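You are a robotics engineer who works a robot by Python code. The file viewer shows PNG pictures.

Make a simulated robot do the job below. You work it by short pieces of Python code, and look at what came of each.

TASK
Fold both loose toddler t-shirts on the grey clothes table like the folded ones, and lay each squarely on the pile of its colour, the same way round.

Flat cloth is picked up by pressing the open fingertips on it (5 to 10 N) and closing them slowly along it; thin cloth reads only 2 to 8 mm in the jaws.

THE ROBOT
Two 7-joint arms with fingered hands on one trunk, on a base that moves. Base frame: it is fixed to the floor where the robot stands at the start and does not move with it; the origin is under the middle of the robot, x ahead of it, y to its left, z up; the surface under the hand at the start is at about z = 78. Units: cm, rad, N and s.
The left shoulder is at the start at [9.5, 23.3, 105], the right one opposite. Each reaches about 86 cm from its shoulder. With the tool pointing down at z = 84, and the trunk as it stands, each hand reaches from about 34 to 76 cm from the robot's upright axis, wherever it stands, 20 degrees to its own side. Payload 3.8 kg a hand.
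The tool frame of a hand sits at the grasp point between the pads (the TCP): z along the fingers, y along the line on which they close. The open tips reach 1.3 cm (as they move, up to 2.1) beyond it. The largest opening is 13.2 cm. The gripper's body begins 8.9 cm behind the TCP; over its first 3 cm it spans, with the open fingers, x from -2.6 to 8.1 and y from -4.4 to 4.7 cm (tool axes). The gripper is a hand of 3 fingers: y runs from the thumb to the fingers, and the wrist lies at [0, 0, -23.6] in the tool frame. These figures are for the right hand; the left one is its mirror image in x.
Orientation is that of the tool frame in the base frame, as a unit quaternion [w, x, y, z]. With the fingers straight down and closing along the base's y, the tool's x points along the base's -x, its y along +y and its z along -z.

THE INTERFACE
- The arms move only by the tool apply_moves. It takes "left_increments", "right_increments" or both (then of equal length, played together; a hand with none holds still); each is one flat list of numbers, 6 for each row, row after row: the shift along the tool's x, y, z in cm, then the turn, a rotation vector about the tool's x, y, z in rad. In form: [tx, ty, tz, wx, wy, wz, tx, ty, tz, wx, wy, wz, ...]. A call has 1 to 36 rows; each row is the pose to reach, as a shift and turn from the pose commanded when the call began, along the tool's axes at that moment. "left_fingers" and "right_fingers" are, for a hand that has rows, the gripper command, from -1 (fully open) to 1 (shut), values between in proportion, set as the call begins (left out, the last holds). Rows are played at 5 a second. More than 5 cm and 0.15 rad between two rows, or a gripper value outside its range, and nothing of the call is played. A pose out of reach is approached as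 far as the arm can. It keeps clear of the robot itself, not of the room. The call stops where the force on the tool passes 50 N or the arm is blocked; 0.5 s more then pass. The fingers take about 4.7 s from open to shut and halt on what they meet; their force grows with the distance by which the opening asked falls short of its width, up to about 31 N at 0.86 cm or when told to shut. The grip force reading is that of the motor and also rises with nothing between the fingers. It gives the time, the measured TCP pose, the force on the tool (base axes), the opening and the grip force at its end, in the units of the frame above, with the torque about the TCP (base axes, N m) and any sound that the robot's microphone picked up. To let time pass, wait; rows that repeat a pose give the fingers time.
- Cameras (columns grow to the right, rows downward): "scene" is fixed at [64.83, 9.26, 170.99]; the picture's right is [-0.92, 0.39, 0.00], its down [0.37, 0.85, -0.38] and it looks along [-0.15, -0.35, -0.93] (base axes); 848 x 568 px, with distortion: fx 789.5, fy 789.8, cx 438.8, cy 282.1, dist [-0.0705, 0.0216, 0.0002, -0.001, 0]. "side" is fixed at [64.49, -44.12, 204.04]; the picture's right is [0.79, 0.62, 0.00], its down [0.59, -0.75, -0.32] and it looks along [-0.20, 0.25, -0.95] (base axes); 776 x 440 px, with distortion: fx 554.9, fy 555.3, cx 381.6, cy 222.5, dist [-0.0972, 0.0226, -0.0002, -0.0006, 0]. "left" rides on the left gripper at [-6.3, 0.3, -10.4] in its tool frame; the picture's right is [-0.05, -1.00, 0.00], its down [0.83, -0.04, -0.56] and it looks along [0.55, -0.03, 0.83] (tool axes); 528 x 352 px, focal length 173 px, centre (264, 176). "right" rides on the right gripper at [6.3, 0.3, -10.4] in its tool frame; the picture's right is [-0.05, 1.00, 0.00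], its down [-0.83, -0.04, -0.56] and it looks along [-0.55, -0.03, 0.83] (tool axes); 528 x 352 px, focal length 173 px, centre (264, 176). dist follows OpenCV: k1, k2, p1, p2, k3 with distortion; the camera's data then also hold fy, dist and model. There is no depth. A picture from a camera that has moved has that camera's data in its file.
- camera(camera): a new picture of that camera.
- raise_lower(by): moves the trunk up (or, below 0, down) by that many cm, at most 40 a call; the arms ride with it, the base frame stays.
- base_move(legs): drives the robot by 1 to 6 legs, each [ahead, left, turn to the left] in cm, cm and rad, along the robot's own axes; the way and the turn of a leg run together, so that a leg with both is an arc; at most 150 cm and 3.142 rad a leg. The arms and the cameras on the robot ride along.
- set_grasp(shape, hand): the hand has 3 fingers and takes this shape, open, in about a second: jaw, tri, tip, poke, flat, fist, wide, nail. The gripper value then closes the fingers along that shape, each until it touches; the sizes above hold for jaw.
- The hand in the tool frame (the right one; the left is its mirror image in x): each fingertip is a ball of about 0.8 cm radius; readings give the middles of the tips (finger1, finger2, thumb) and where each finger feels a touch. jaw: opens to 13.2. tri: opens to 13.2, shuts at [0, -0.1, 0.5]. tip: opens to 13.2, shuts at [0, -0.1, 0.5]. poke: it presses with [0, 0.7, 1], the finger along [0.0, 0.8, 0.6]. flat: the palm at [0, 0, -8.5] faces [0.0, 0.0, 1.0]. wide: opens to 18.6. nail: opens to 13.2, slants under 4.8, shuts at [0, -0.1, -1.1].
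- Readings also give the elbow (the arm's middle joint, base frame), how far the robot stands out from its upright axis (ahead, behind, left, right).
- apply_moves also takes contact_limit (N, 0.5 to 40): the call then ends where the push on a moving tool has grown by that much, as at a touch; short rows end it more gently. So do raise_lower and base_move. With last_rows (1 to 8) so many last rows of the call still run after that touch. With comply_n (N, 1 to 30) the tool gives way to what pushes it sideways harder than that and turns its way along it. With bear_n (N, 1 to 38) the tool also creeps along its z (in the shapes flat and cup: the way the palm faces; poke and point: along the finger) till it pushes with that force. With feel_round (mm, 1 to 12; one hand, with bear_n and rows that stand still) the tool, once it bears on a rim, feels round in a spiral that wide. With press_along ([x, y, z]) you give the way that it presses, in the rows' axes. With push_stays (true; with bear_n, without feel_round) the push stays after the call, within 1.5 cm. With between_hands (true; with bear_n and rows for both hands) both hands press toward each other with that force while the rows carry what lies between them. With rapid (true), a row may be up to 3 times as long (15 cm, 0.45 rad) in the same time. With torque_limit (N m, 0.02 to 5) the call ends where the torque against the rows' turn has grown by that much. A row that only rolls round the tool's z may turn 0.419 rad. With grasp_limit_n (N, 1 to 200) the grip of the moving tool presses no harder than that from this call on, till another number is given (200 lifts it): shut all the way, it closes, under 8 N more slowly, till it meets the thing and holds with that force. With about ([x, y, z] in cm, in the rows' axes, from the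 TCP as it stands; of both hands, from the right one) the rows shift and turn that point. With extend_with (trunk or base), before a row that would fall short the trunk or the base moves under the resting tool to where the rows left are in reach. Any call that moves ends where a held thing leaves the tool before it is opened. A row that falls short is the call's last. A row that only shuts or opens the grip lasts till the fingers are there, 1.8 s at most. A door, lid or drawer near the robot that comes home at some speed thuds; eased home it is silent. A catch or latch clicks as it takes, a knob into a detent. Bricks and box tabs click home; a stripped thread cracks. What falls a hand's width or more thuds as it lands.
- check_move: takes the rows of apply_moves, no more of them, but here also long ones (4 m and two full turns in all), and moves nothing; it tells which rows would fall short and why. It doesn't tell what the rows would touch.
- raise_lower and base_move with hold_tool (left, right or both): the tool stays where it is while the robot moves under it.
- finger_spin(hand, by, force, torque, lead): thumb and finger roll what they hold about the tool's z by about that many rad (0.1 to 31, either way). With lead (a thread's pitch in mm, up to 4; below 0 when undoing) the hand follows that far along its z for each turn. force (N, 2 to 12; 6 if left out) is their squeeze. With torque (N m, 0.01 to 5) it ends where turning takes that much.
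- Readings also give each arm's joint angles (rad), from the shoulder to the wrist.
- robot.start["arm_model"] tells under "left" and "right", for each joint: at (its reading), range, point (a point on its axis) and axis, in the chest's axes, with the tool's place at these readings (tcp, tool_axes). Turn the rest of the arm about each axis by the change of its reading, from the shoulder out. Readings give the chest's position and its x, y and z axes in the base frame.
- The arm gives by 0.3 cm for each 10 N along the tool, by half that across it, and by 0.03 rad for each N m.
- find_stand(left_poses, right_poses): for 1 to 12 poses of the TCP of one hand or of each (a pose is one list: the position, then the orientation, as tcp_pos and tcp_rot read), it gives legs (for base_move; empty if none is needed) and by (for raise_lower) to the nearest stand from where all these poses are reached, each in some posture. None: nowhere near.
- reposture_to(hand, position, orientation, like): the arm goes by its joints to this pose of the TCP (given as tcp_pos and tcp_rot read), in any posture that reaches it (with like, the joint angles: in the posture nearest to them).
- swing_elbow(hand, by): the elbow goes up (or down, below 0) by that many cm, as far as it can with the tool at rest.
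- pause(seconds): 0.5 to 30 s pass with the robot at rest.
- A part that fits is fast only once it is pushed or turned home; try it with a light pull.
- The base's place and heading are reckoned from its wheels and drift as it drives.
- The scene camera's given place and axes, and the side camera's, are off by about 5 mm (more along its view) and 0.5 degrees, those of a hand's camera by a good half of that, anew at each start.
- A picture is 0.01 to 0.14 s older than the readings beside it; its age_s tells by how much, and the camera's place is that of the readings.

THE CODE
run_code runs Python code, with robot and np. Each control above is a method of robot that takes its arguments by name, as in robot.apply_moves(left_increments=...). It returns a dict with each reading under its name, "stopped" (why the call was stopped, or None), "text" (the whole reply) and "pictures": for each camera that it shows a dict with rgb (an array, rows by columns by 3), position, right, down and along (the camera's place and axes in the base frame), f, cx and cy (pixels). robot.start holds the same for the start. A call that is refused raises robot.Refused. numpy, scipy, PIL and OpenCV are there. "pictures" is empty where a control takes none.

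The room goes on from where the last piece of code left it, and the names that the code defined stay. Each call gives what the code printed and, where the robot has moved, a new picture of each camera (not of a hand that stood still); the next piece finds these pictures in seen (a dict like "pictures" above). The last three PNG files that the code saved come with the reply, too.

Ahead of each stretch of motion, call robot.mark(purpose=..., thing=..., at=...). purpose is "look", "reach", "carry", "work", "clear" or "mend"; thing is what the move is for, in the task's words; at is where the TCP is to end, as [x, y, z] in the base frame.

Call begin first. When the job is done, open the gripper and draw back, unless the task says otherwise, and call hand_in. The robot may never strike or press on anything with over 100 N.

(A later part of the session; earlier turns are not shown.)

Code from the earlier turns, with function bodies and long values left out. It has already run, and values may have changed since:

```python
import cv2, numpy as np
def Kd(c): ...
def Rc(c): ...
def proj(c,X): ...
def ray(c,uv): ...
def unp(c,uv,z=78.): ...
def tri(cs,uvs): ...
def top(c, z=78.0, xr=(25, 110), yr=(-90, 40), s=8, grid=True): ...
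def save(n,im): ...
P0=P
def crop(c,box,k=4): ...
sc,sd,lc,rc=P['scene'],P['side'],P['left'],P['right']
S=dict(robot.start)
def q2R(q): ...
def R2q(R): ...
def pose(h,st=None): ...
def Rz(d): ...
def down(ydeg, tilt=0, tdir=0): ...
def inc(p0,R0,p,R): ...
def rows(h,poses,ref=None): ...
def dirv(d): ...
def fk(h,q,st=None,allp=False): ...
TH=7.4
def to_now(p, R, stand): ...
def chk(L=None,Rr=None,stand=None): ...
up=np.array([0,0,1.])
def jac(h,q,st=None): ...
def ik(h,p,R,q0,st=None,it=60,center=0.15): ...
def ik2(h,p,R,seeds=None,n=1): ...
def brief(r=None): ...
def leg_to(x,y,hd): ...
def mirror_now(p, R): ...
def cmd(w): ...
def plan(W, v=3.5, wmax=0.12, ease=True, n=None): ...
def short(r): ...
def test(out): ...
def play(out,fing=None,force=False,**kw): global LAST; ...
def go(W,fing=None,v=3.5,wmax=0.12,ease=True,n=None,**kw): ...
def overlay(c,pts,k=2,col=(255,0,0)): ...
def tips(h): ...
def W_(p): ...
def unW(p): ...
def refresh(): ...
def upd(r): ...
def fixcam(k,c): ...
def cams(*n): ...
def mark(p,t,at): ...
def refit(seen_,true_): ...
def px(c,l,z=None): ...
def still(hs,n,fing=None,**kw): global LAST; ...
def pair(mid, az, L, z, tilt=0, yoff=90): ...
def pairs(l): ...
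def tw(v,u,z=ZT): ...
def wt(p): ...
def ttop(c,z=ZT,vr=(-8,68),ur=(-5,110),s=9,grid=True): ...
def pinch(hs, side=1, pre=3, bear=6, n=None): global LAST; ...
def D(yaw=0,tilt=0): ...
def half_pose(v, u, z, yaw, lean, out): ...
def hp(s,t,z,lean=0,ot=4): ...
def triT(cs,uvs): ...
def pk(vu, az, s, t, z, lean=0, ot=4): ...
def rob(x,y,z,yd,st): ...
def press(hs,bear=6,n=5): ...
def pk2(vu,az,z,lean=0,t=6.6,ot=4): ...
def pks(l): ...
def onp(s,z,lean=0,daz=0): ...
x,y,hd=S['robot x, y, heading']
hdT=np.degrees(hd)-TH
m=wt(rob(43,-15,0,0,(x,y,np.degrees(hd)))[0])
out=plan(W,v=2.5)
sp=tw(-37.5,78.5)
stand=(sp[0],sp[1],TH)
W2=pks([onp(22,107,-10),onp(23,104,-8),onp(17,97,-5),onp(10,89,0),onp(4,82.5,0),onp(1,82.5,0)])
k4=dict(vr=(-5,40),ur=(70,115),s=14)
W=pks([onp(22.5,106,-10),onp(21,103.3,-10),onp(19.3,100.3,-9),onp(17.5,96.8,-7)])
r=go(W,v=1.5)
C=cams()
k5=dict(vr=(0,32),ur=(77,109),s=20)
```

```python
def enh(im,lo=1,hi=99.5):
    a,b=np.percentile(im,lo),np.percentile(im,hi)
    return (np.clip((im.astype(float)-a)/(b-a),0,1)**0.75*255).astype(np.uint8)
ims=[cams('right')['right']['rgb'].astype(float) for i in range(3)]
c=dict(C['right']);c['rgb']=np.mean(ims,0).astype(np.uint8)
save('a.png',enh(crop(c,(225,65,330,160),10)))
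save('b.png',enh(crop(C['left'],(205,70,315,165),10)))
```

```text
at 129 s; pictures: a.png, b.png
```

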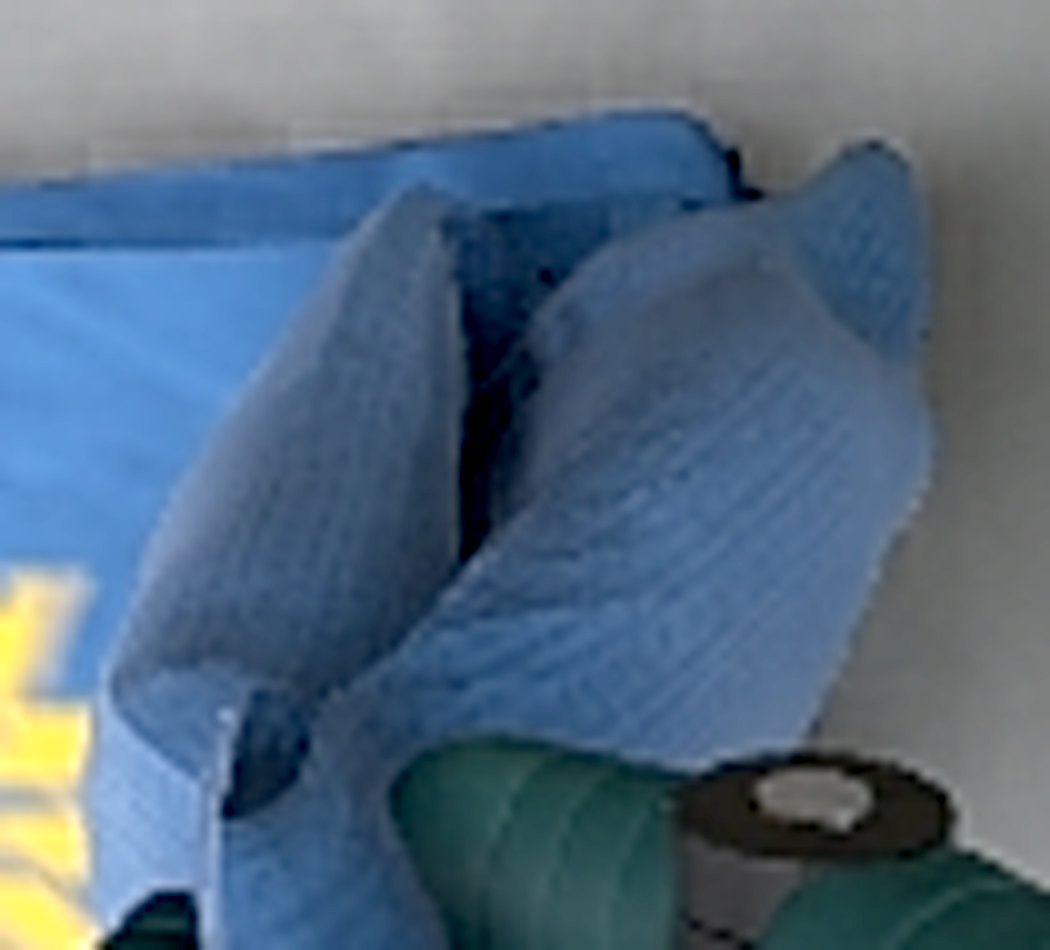

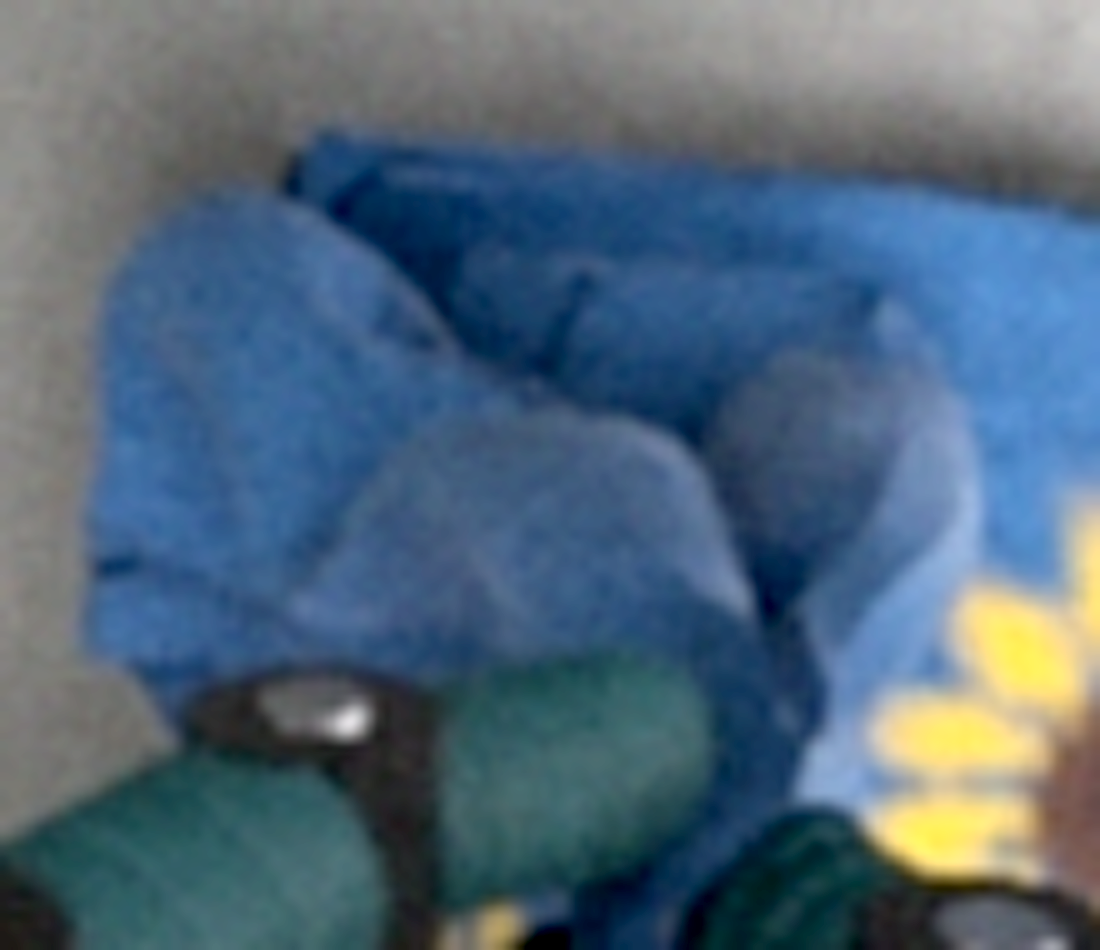

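```python
def cam_at(h,c,p,R):
    p0,R0=pose(h);Q=R*R0.inv();d=dict(c)
    d['position']=p+Q.apply(c['position']-p0)
    for a in('right','down','along'): d[a]=Q.apply(c[a])
    return d
cr=cam_at('right',C['right'],np.array([67.85,-52.12,106.24]),pk((21,72),-118,0,6.6,106,-8)[1])
for uv in[(232,143),(222,136),(245,147),(210,122)]:
    for u2 in [(288,86),(293,90),(280,88)]:
        print(uv,u2,triT([cr,sc],[u2,uv]))
print(wt(px(C['right'],[(267,84)],81.7)),wt(pose('right')[0]))
```

```text
(232, 143) (288, 86) (array([26.9 , 76.2 , 81.52]), array([0.13, 0.13]))
(232, 143) (293, 90) (array([26.35, 76.58, 81.17]), array([0.41, 0.41]))
(232, 143) (280, 88) (array([27.26, 75.06, 83.08]), array([0.41, 0.41]))
(222, 136) (288, 86) (array([27.46, 76.4 , 83.66]), array([0.11, 0.11]))
(222, 136) (293, 90) (array([26.95, 76.75, 83.38]), array([0.61, 0.61]))
(222, 136) (280, 88) (array([27.8 , 75.34, 85.08]), array([0.16, 0.16]))
(245, 147) (288, 86) (array([26.05, 76.02, 79.48]), array([0.66, 0.66]))
(245, 147) (293, 90) (array([25.45, 76.44, 79.02]), array([0.09, 0.09]))
(245, 147) (280, 88) (array([26.46, 74.81, 81.22]), array([0.94, 0.94]))
(210, 122) (288, 86) (array([28.02, 76.75, 86.95]), array([0.16, 0.16]))
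(210, 122) (293, 90) (array([27.57, 77.07, 86.71]), array([0.62, 0.62]))
(210, 122) (280, 88) (array([28.31, 75.79, 88.17]), array([0.08, 0.08]))
[[ 10.98 101.73  81.7 ]] [ 9.74 98.97 96.75]
at 129 s; pictures: none, as the robot has not moved
```

```python
W=pks([onp(12.5,92.2,-5),onp(7.3,87.5,-2),onp(3.6,84.3,0)])
r=go(W,v=1.5);brief(r)
C=cams()
save('a.png',crop(C['scene'],(150,0,370,130),5))
save('b.png',np.hstack([ttop(C['left'],82.5,**k5),ttop(C['right'],82.5,**k5)]))
```

```text
left [ 66.49 -63.9   84.63] F [-2.0, -1.7, 5.9] w 0.2 g 31.2 q [ 2.21  0.39 -1.46  0.81 -1.34  1.5   0.88]
right [ 67.54 -77.01  84.42] F [-1.3, 1.4, 3.0] w 0.43 g 31.0 q [ 1.94  1.   -1.2   1.3   1.65 -1.6  -2.4 ]
base [4.01, -63.84, 0.081] t 132.6
at 134 s; pictures: scene, right, left, side, a.png, b.png
```

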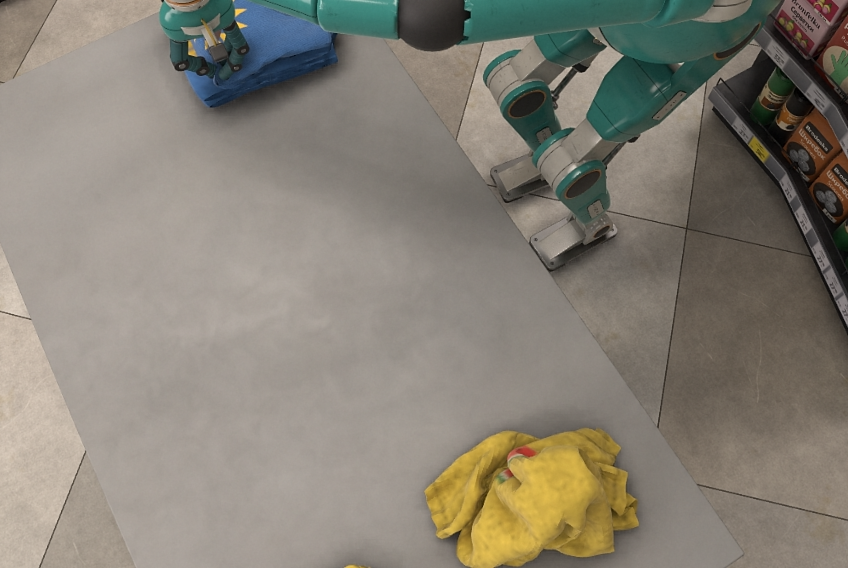

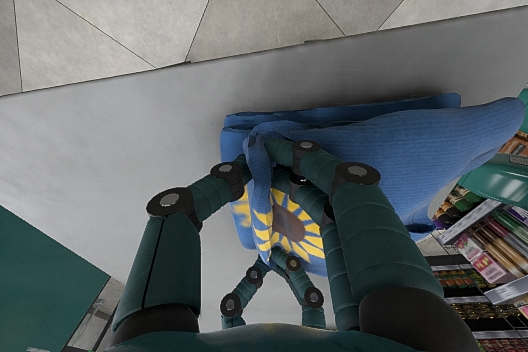

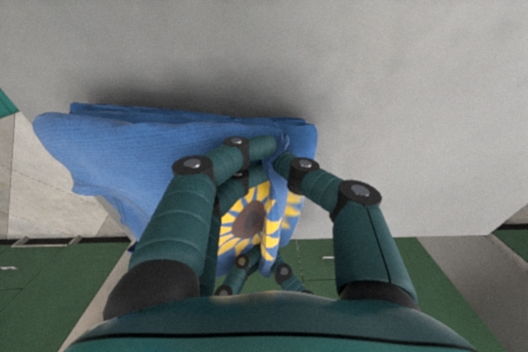

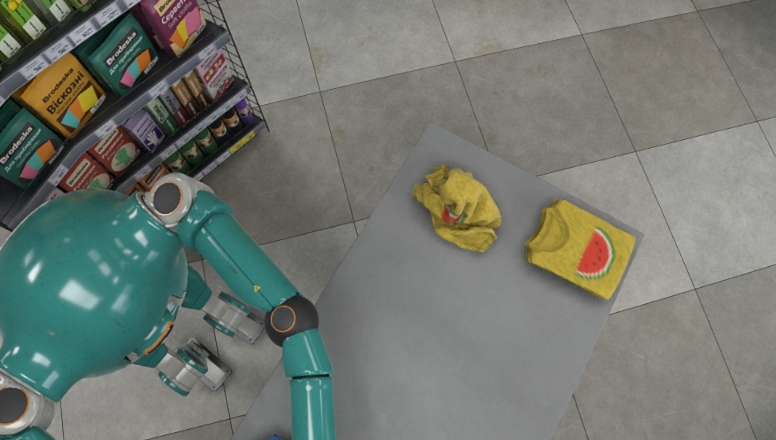

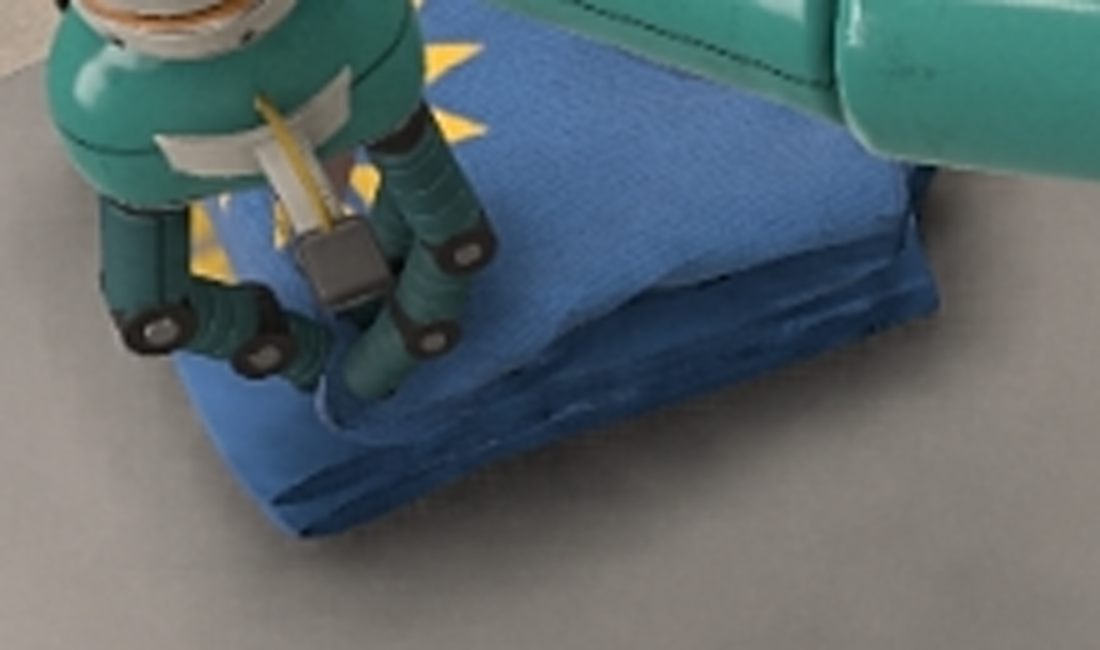

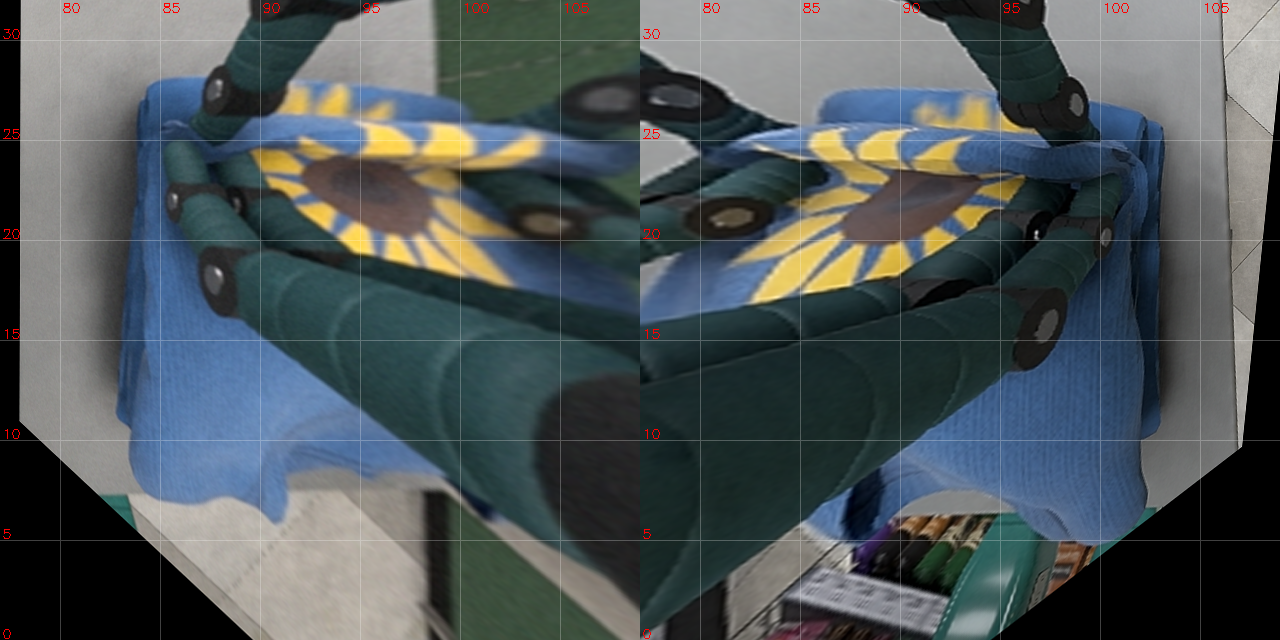

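```python
mark('clear','blue t-shirt',pk2(*onp(4,95,0))[0][0])
o1=plan(pks([onp(1.2,85.0,0)]),n=9,ease=False)
r=play(o1,{'left':4.8,'right':4.8})
W=pks([onp(1.2,89,0),onp(6,97,0)+(8.5,)])
r=go(W,v=2.5);brief(r)
C=cams()
save('a.png',crop(C['scene'],(150,0,370,130),5))
save('b.png',np.hstack([ttop(C['left'],83.5,**k5),ttop(C['right'],83.5,**k5)]))
```

```text
left [ 64.13 -61.99  96.95] F [0.3, 0.0, 0.3] w 4.88 g 0.0 q [ 2.37  0.52 -1.39  0.91 -1.26  1.68  0.94]
right [ 65.36 -78.92  97.04] F [0.3, 0.0, 0.1] w 4.88 g 0.1 q [ 2.12  1.09 -1.14  1.33  1.75 -1.81 -2.36]
base [4.01, -63.84, 0.081] t 138.9
at 139 s; pictures: scene, right, left, side, a.png, b.png
```

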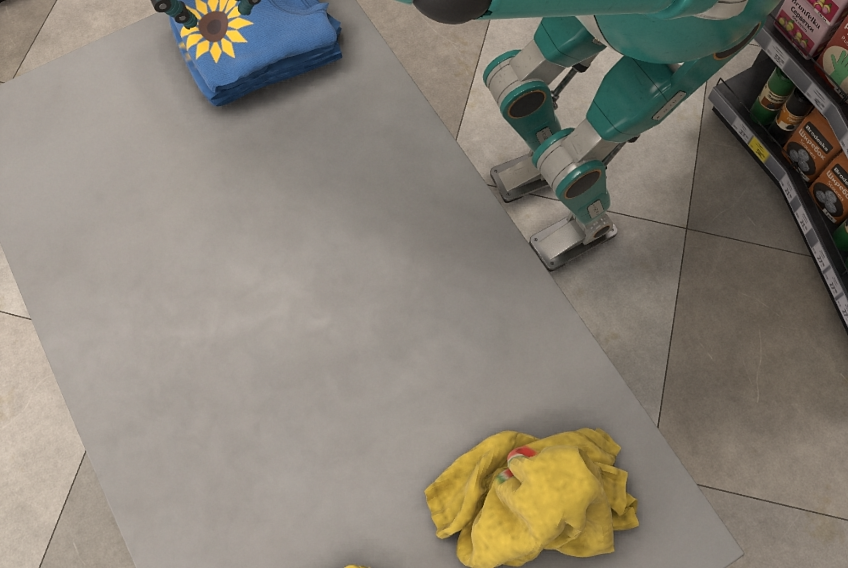

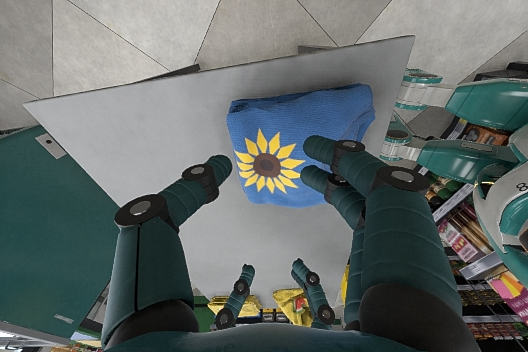

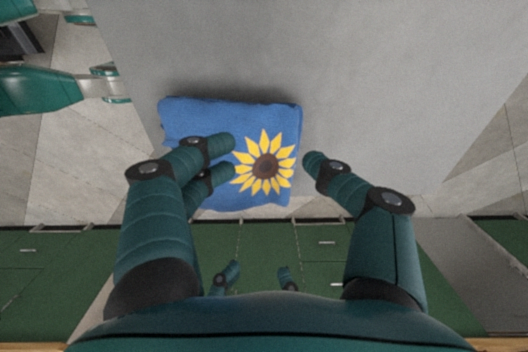

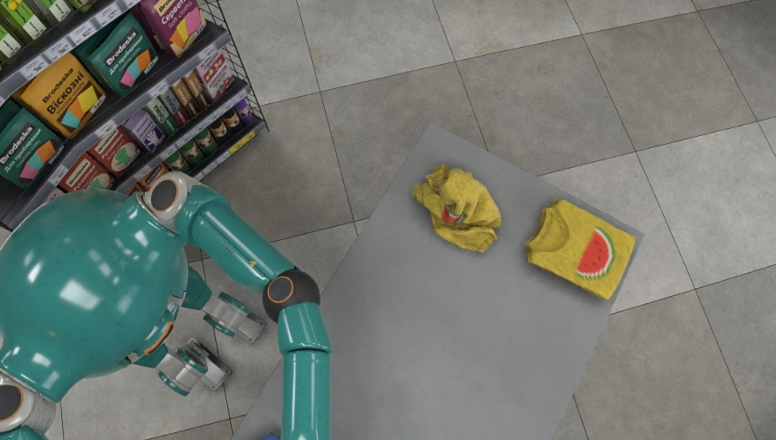

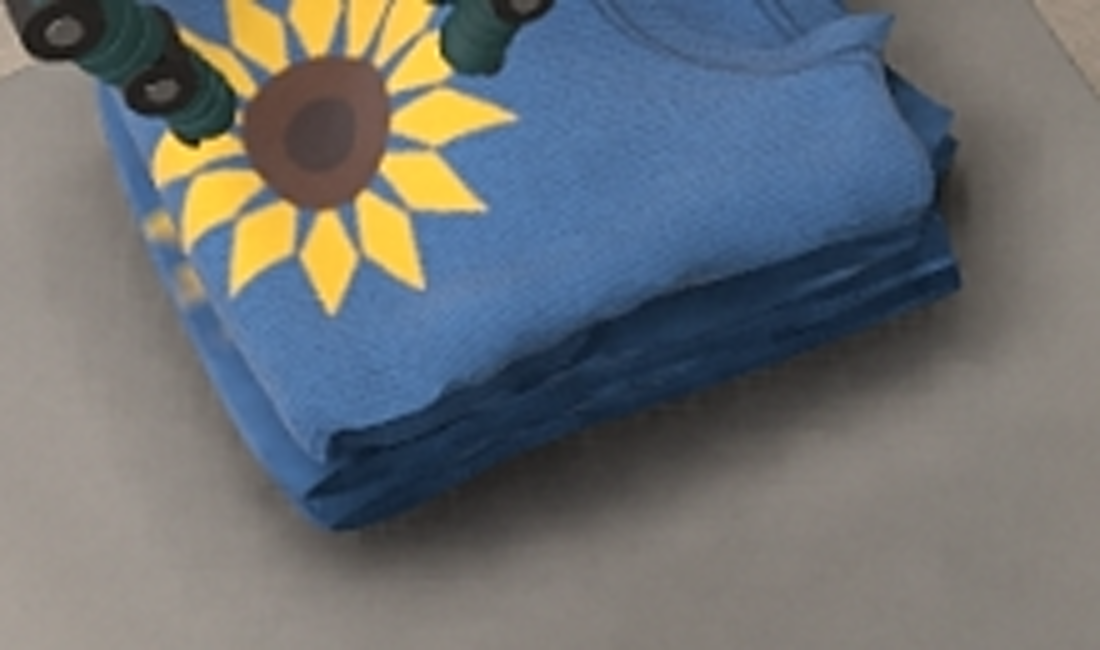

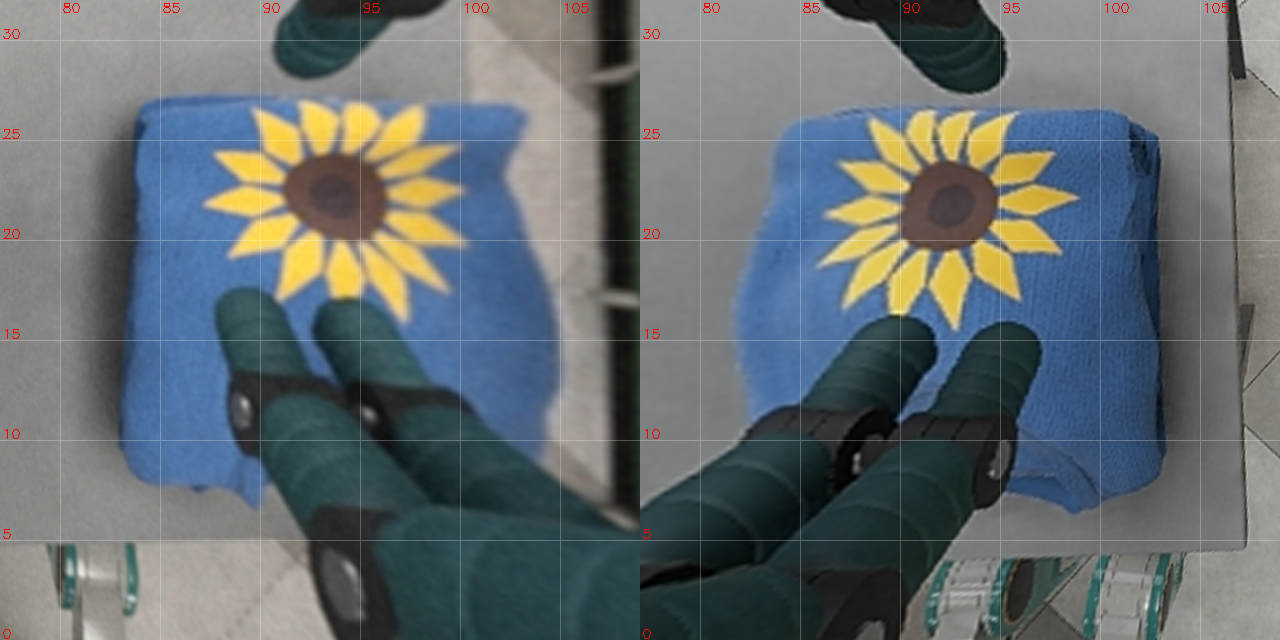

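```python
def from_top(c,v,u,z): return proj(c,tw(v,u,z))
def st2(l,r,z=83.5): 
    return triT([C['left'],C['right']],[from_top(C['left'],*l,z),from_top(C['right'],*r,z)])
def tp(px_,py,off=0): return (32-py/20,77+(px_-off)/20)
for n,l,r in [('centre',(333,195),(951,203)),('L petal',(204,203),(824,214)),('R petal',(466,190),(1078,198)),('low R',(409,323),(1020,300)),('low L',(277,300),(843,310)),('top L',(254,108),(868,117)),('top R',(424,105),(1018,112))]:
    print(n,st2(tp(*l),tp(*r,640)))
save('a.png',np.vstack([enh(crop(C['right'],(210,70,390,220),6)),enh(crop(C['left'],(140,80,320,220),6))]))
```

```text
centre (array([22.02, 93.09, 84.29]), array([0.22, 0.22]))
L petal (array([21.56, 86.89, 84.22]), array([0.29, 0.29]))
R petal (array([22.25, 99.3 , 84.5 ]), array([0.23, 0.23]))
low R (array([16.65, 96.48, 84.59]), array([0.5, 0.5]))
low L (array([17.21, 89.45, 85.98]), array([0.31, 0.31]))
top L (array([26.17, 89.17, 84.45]), array([0.24, 0.24]))
top R (array([26.21, 96.73, 85.1 ]), array([0.22, 0.22]))
at 139 s; pictures: a.png
```

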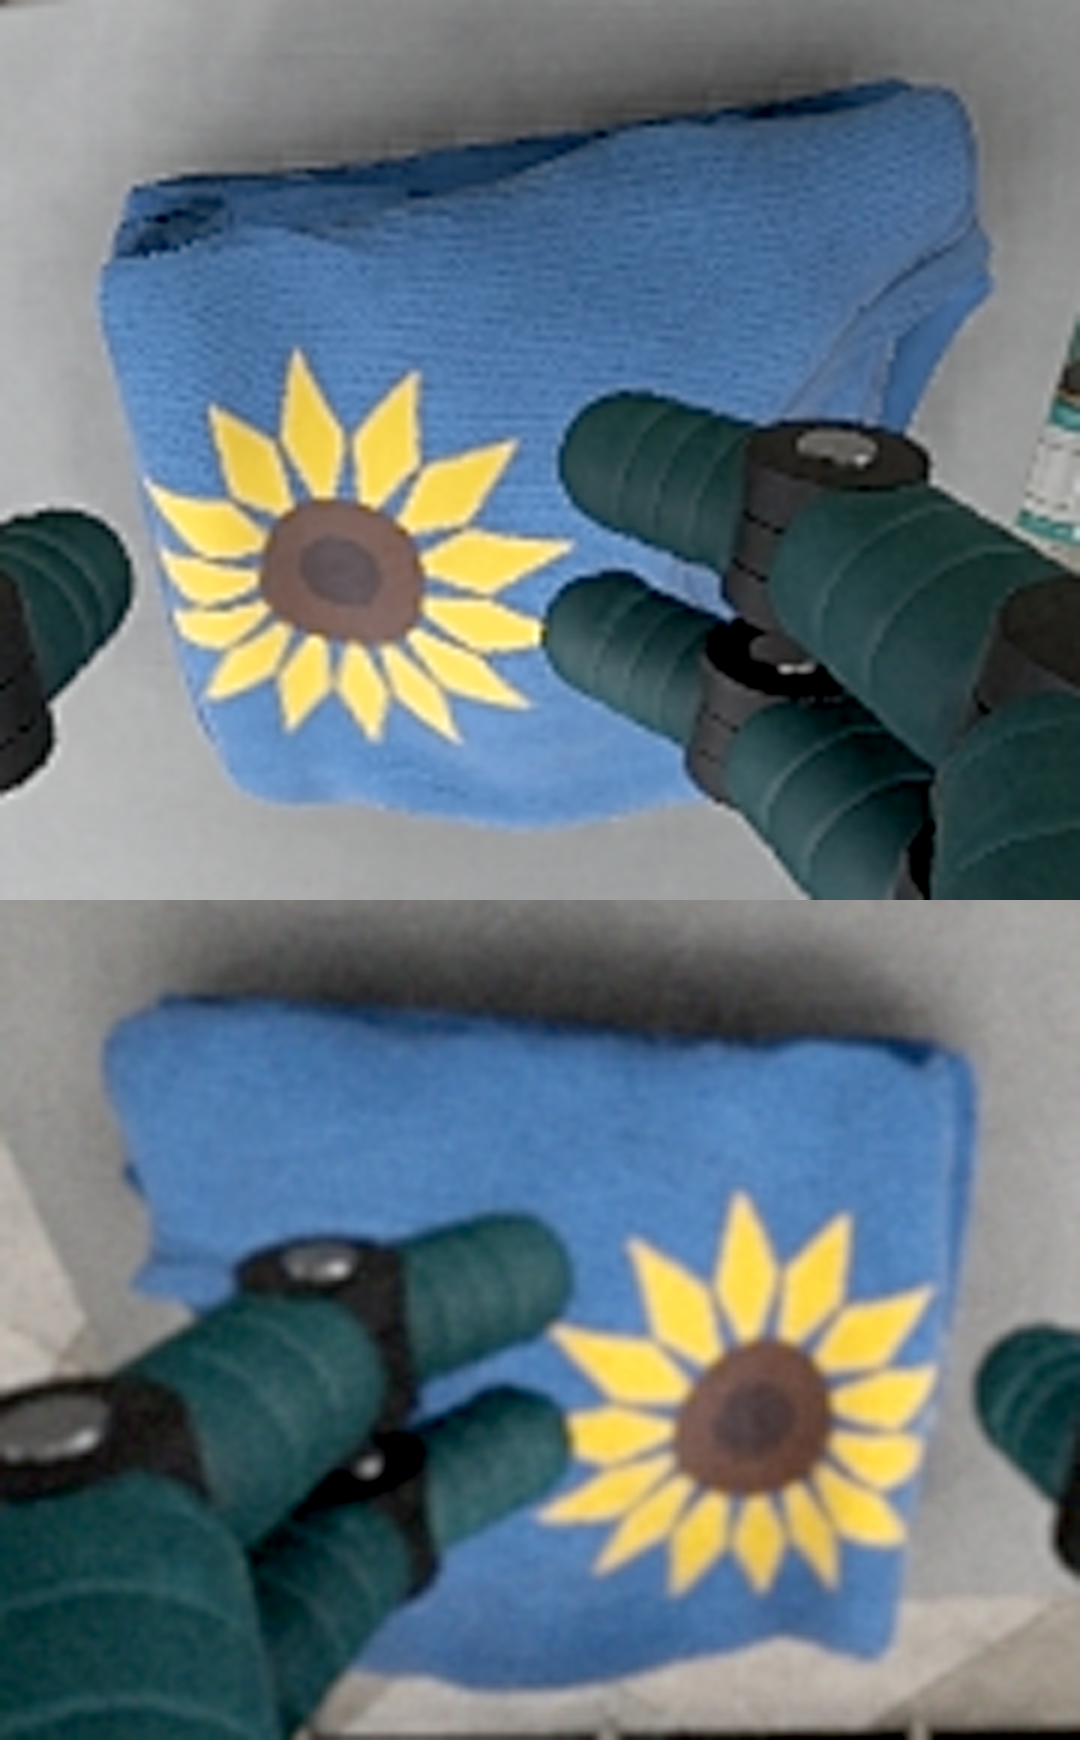

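```python
def avg(k,n=6):
    cs=[cams(k)[k] for i in range(n)];c=dict(cs[0]);c['rgb']=np.mean([x['rgb'].astype(float) for x in cs],0).round().astype(np.uint8);return c
a=avg('scene');b=avg('side')
ky=dict(vr=(0,33),ur=(2,32),s=24)
save('a.png',np.hstack([ttop(a,80,**ky),ttop(b,80,**ky)]))
save('b.png',crop(b,(400,150,515,265),9))
save('c.png',np.hstack([crop(P0['left'],(170,0,330,100),5)]))
```

```text
at 139 s; pictures: a.png, b.png, c.png
```

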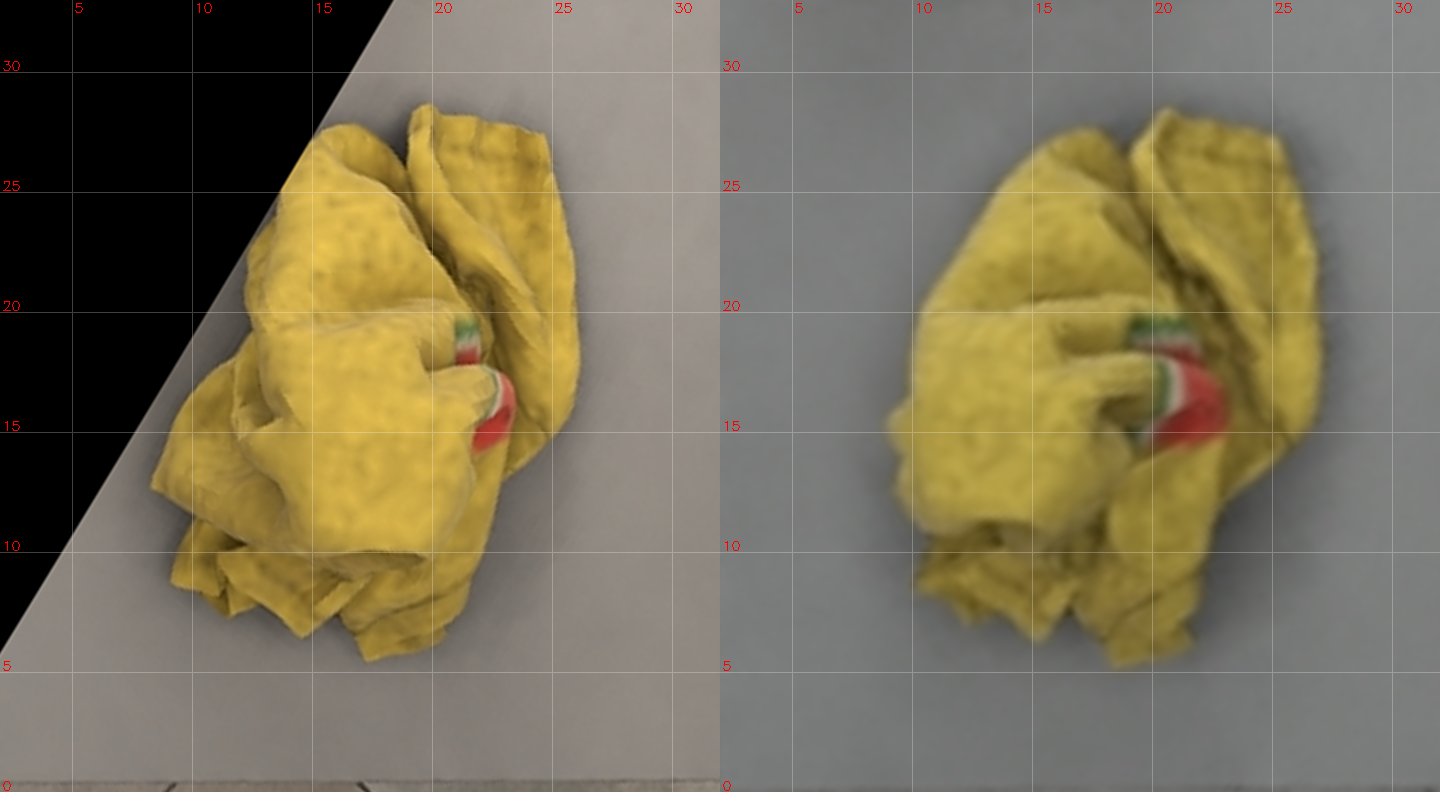

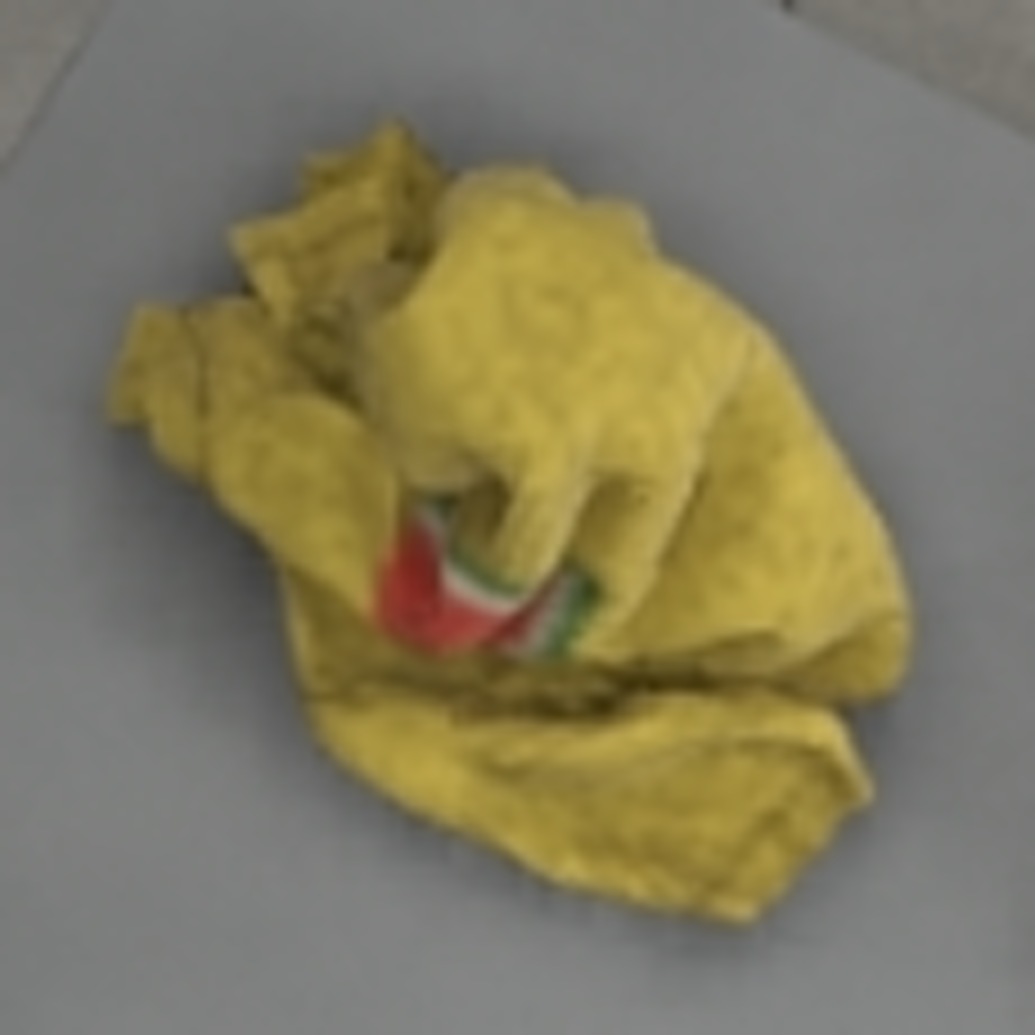

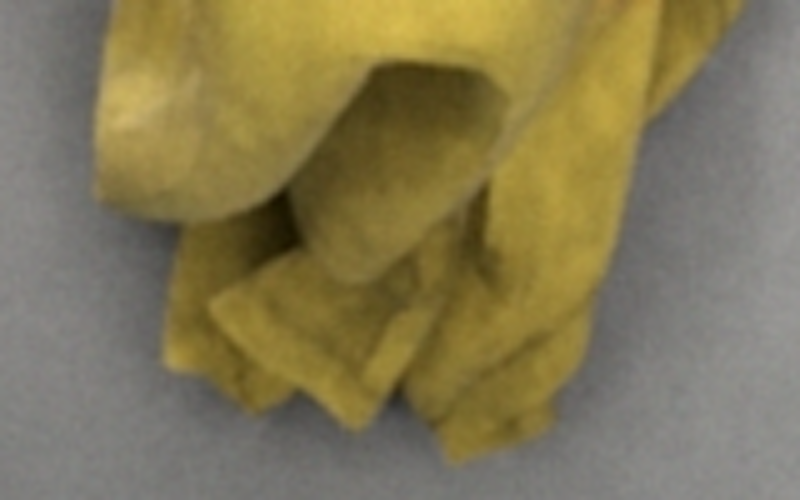

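```python
sp=tw(-25,40)
mark('reach','yellow t-shirt',tw(25.7,22.8,80))
r=upd(robot.base_move(legs=[leg_to(sp[0],sp[1],TH)]));brief(r)
W={'left':[(tw(28,18,100),D(-10)),(tw(20,0,100),D(-25))],'right':[(tw(30,42,97),D(0)),(tw(26,24.5,93),D(0))]}
out=plan(W,v=4.3);print(len(out['left']),min(np.linalg.norm(a[0]-b[0]) for a,b in zip(out['left'],out['right'])),test(out))
r=play(out,{'right':4.2,'left':4.2});brief(r)
C=cams()
save('a.png',np.hstack([ttop(C['left'],80,**ky),ttop(C['right'],80,**ky)]))
save('b.png',np.vstack([ttop(C['left'],78,vr=(-8,68),ur=(-10,60),s=9),ttop(C['right'],78,vr=(-8,68),ur=(-10,60),s=9)]))
```

```text
left [ 71.76 -19.24  96.97] F [0.4, 0.5, 0.1] w 4.88 g 0.1 q [ 2.37  0.51 -1.39  0.91 -1.26  1.68  0.93]
right [ 73.71 -36.05  96.98] F [0.4, 0.1, 0.3] w 4.88 g 0.0 q [ 2.12  1.09 -1.14  1.33  1.75 -1.81 -2.36]
base [11.91, -23.65, 0.13] t 142.7
13 17.480044962545836 {}
left [ 51.29  21.42 100.  ] F [0.4, 0.0, 0.3] w 4.16 g 0.1 q [ 2.21  1.78 -1.28  1.8  -1.22  1.85  0.13]
right [60.32 -2.14 93.03] F [0.4, 0.0, 0.0] w 4.23 g 0.0 q [ 2.33  0.24 -1.24  0.98  1.7  -1.73 -1.88]
base [11.91, -23.69, 0.13] t 145.8
at 146 s; pictures: scene, right, left, side, a.png, b.png
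```

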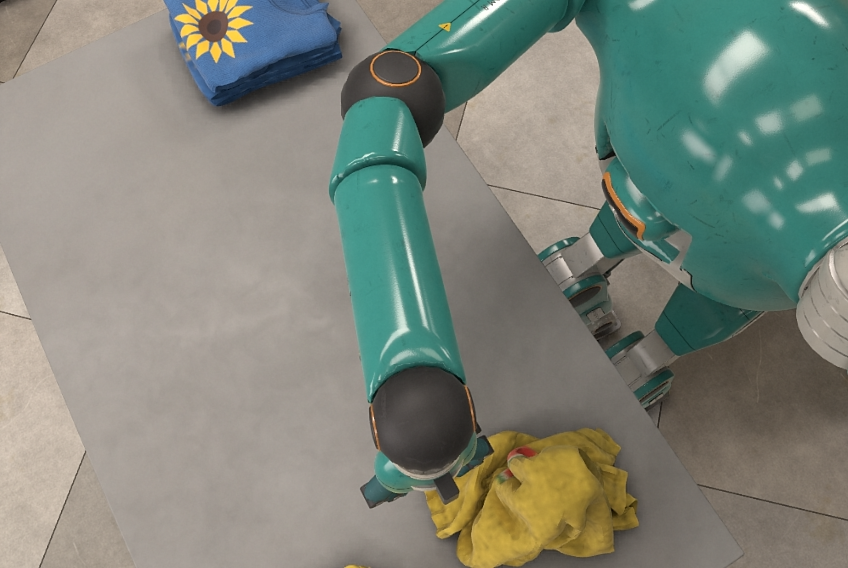

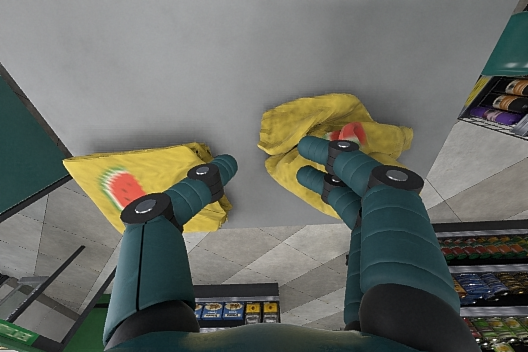

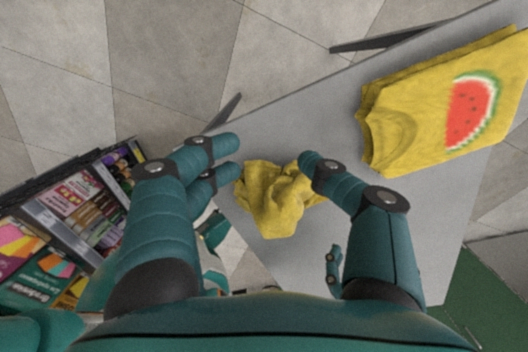

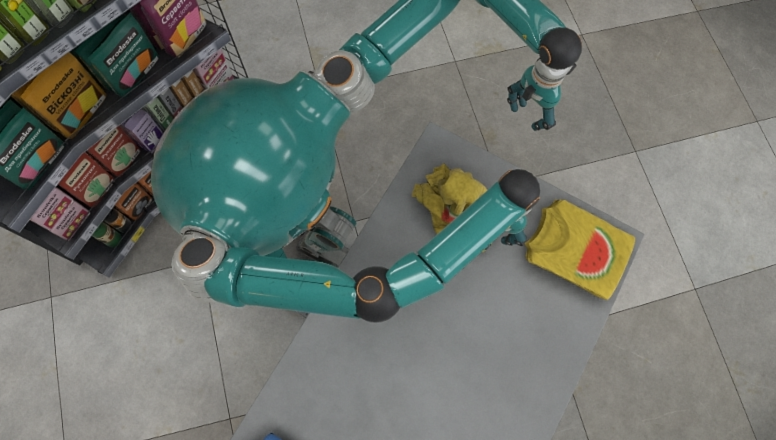

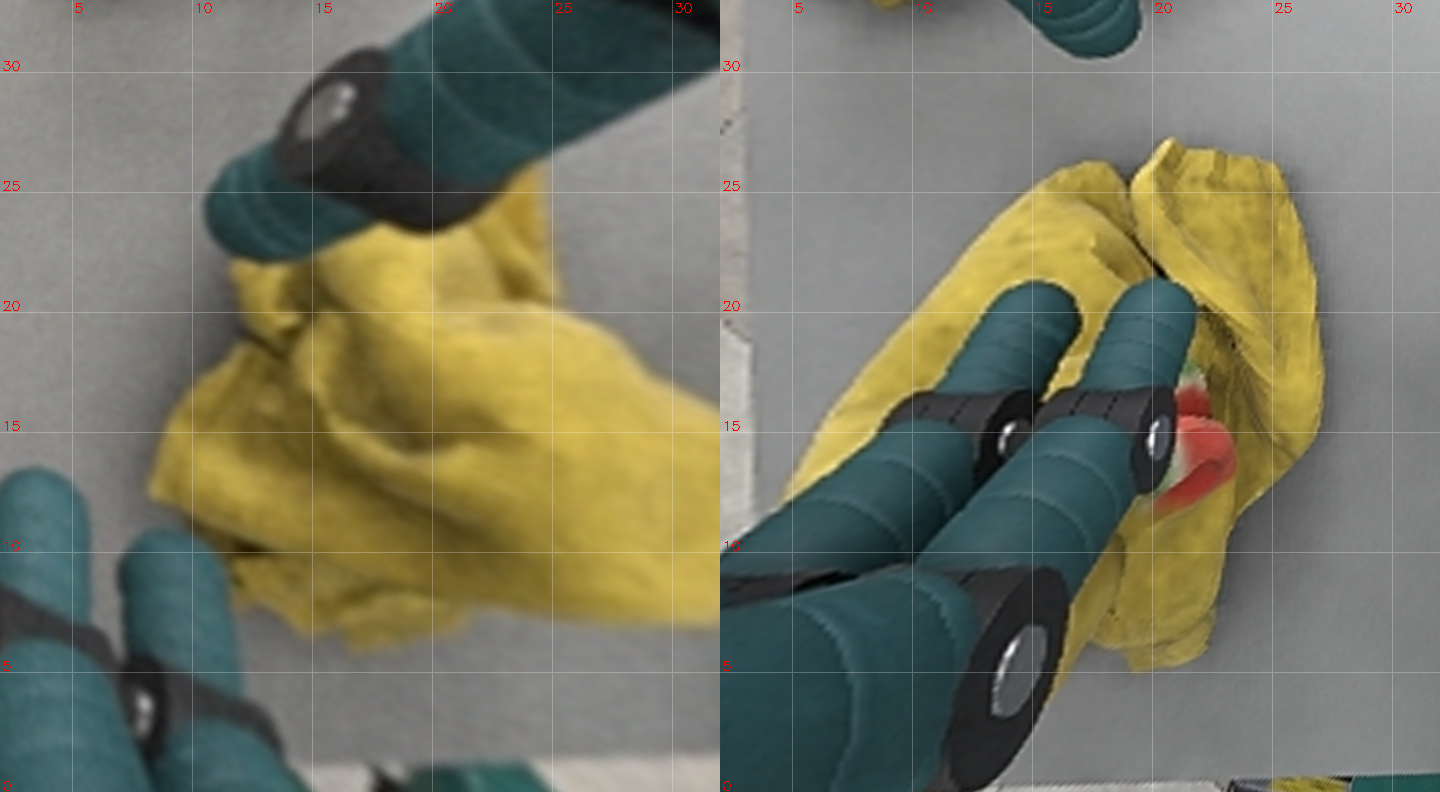

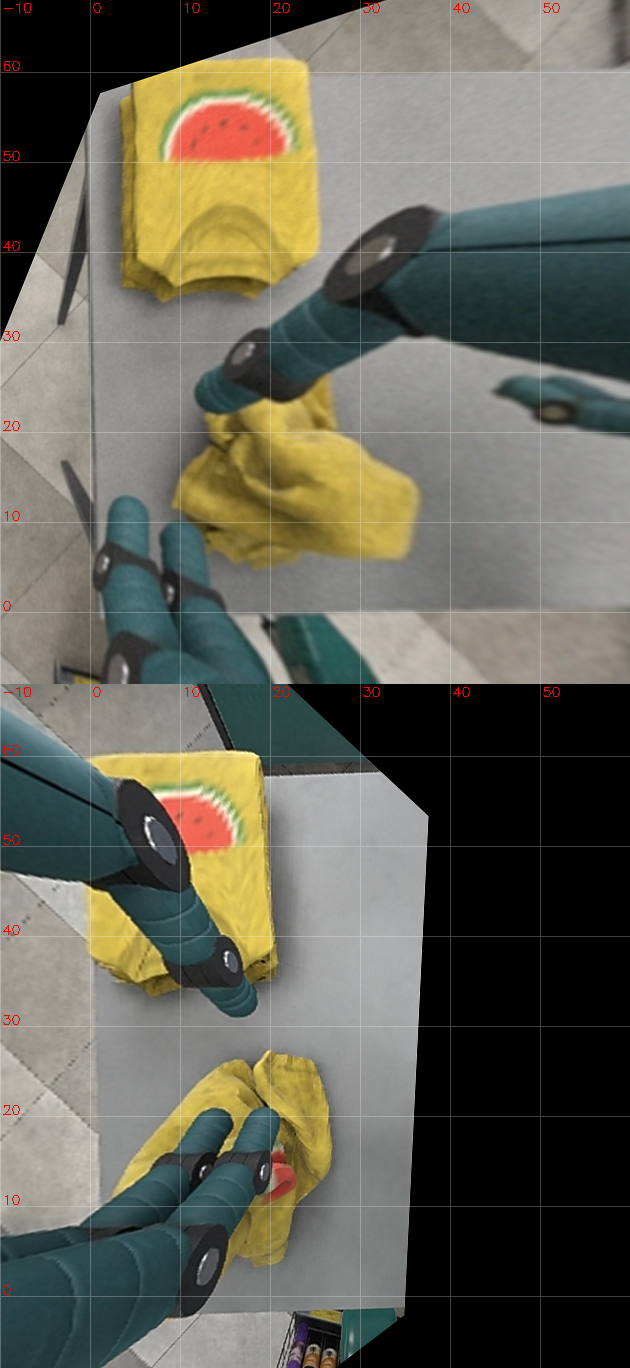

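```python
g=tw(24.1,23.4,80.8)
r=go({'right':[(g+4*up,D(0)),(g,D(0))]},v=3)
r=press(['right'],6,6);brief(r)
r=pinch(['right'],0,pre=0);brief(r)
```

```text
left [ 51.27  21.37 100.02] F [0.4, 0.1, 0.0] w 4.16 g 0.1 q [ 2.21  1.78 -1.28  1.8  -1.22  1.85  0.14]
right [58.3  -1.14 79.63] F [0.1, -0.1, 4.5] w 4.16 g 0.0 q [ 2.13  0.19 -1.35  1.1   1.58 -1.53 -1.78]
base [11.91, -23.69, 0.13] t 149.3
left [ 51.27  21.36 100.02] F [0.2, 0.0, -0.2] w 4.16 g 0.1 q [ 2.21  1.78 -1.28  1.8  -1.22  1.85  0.14]
right [58.38 -1.12 79.57] F [0.7, 0.1, 6.1] w 0.0 g 31.1 q [ 2.13  0.19 -1.35  1.09  1.58 -1.53 -1.78]
base [11.91, -23.69, 0.13] t 154.2
at 154 s; pictures: scene, right, side
```

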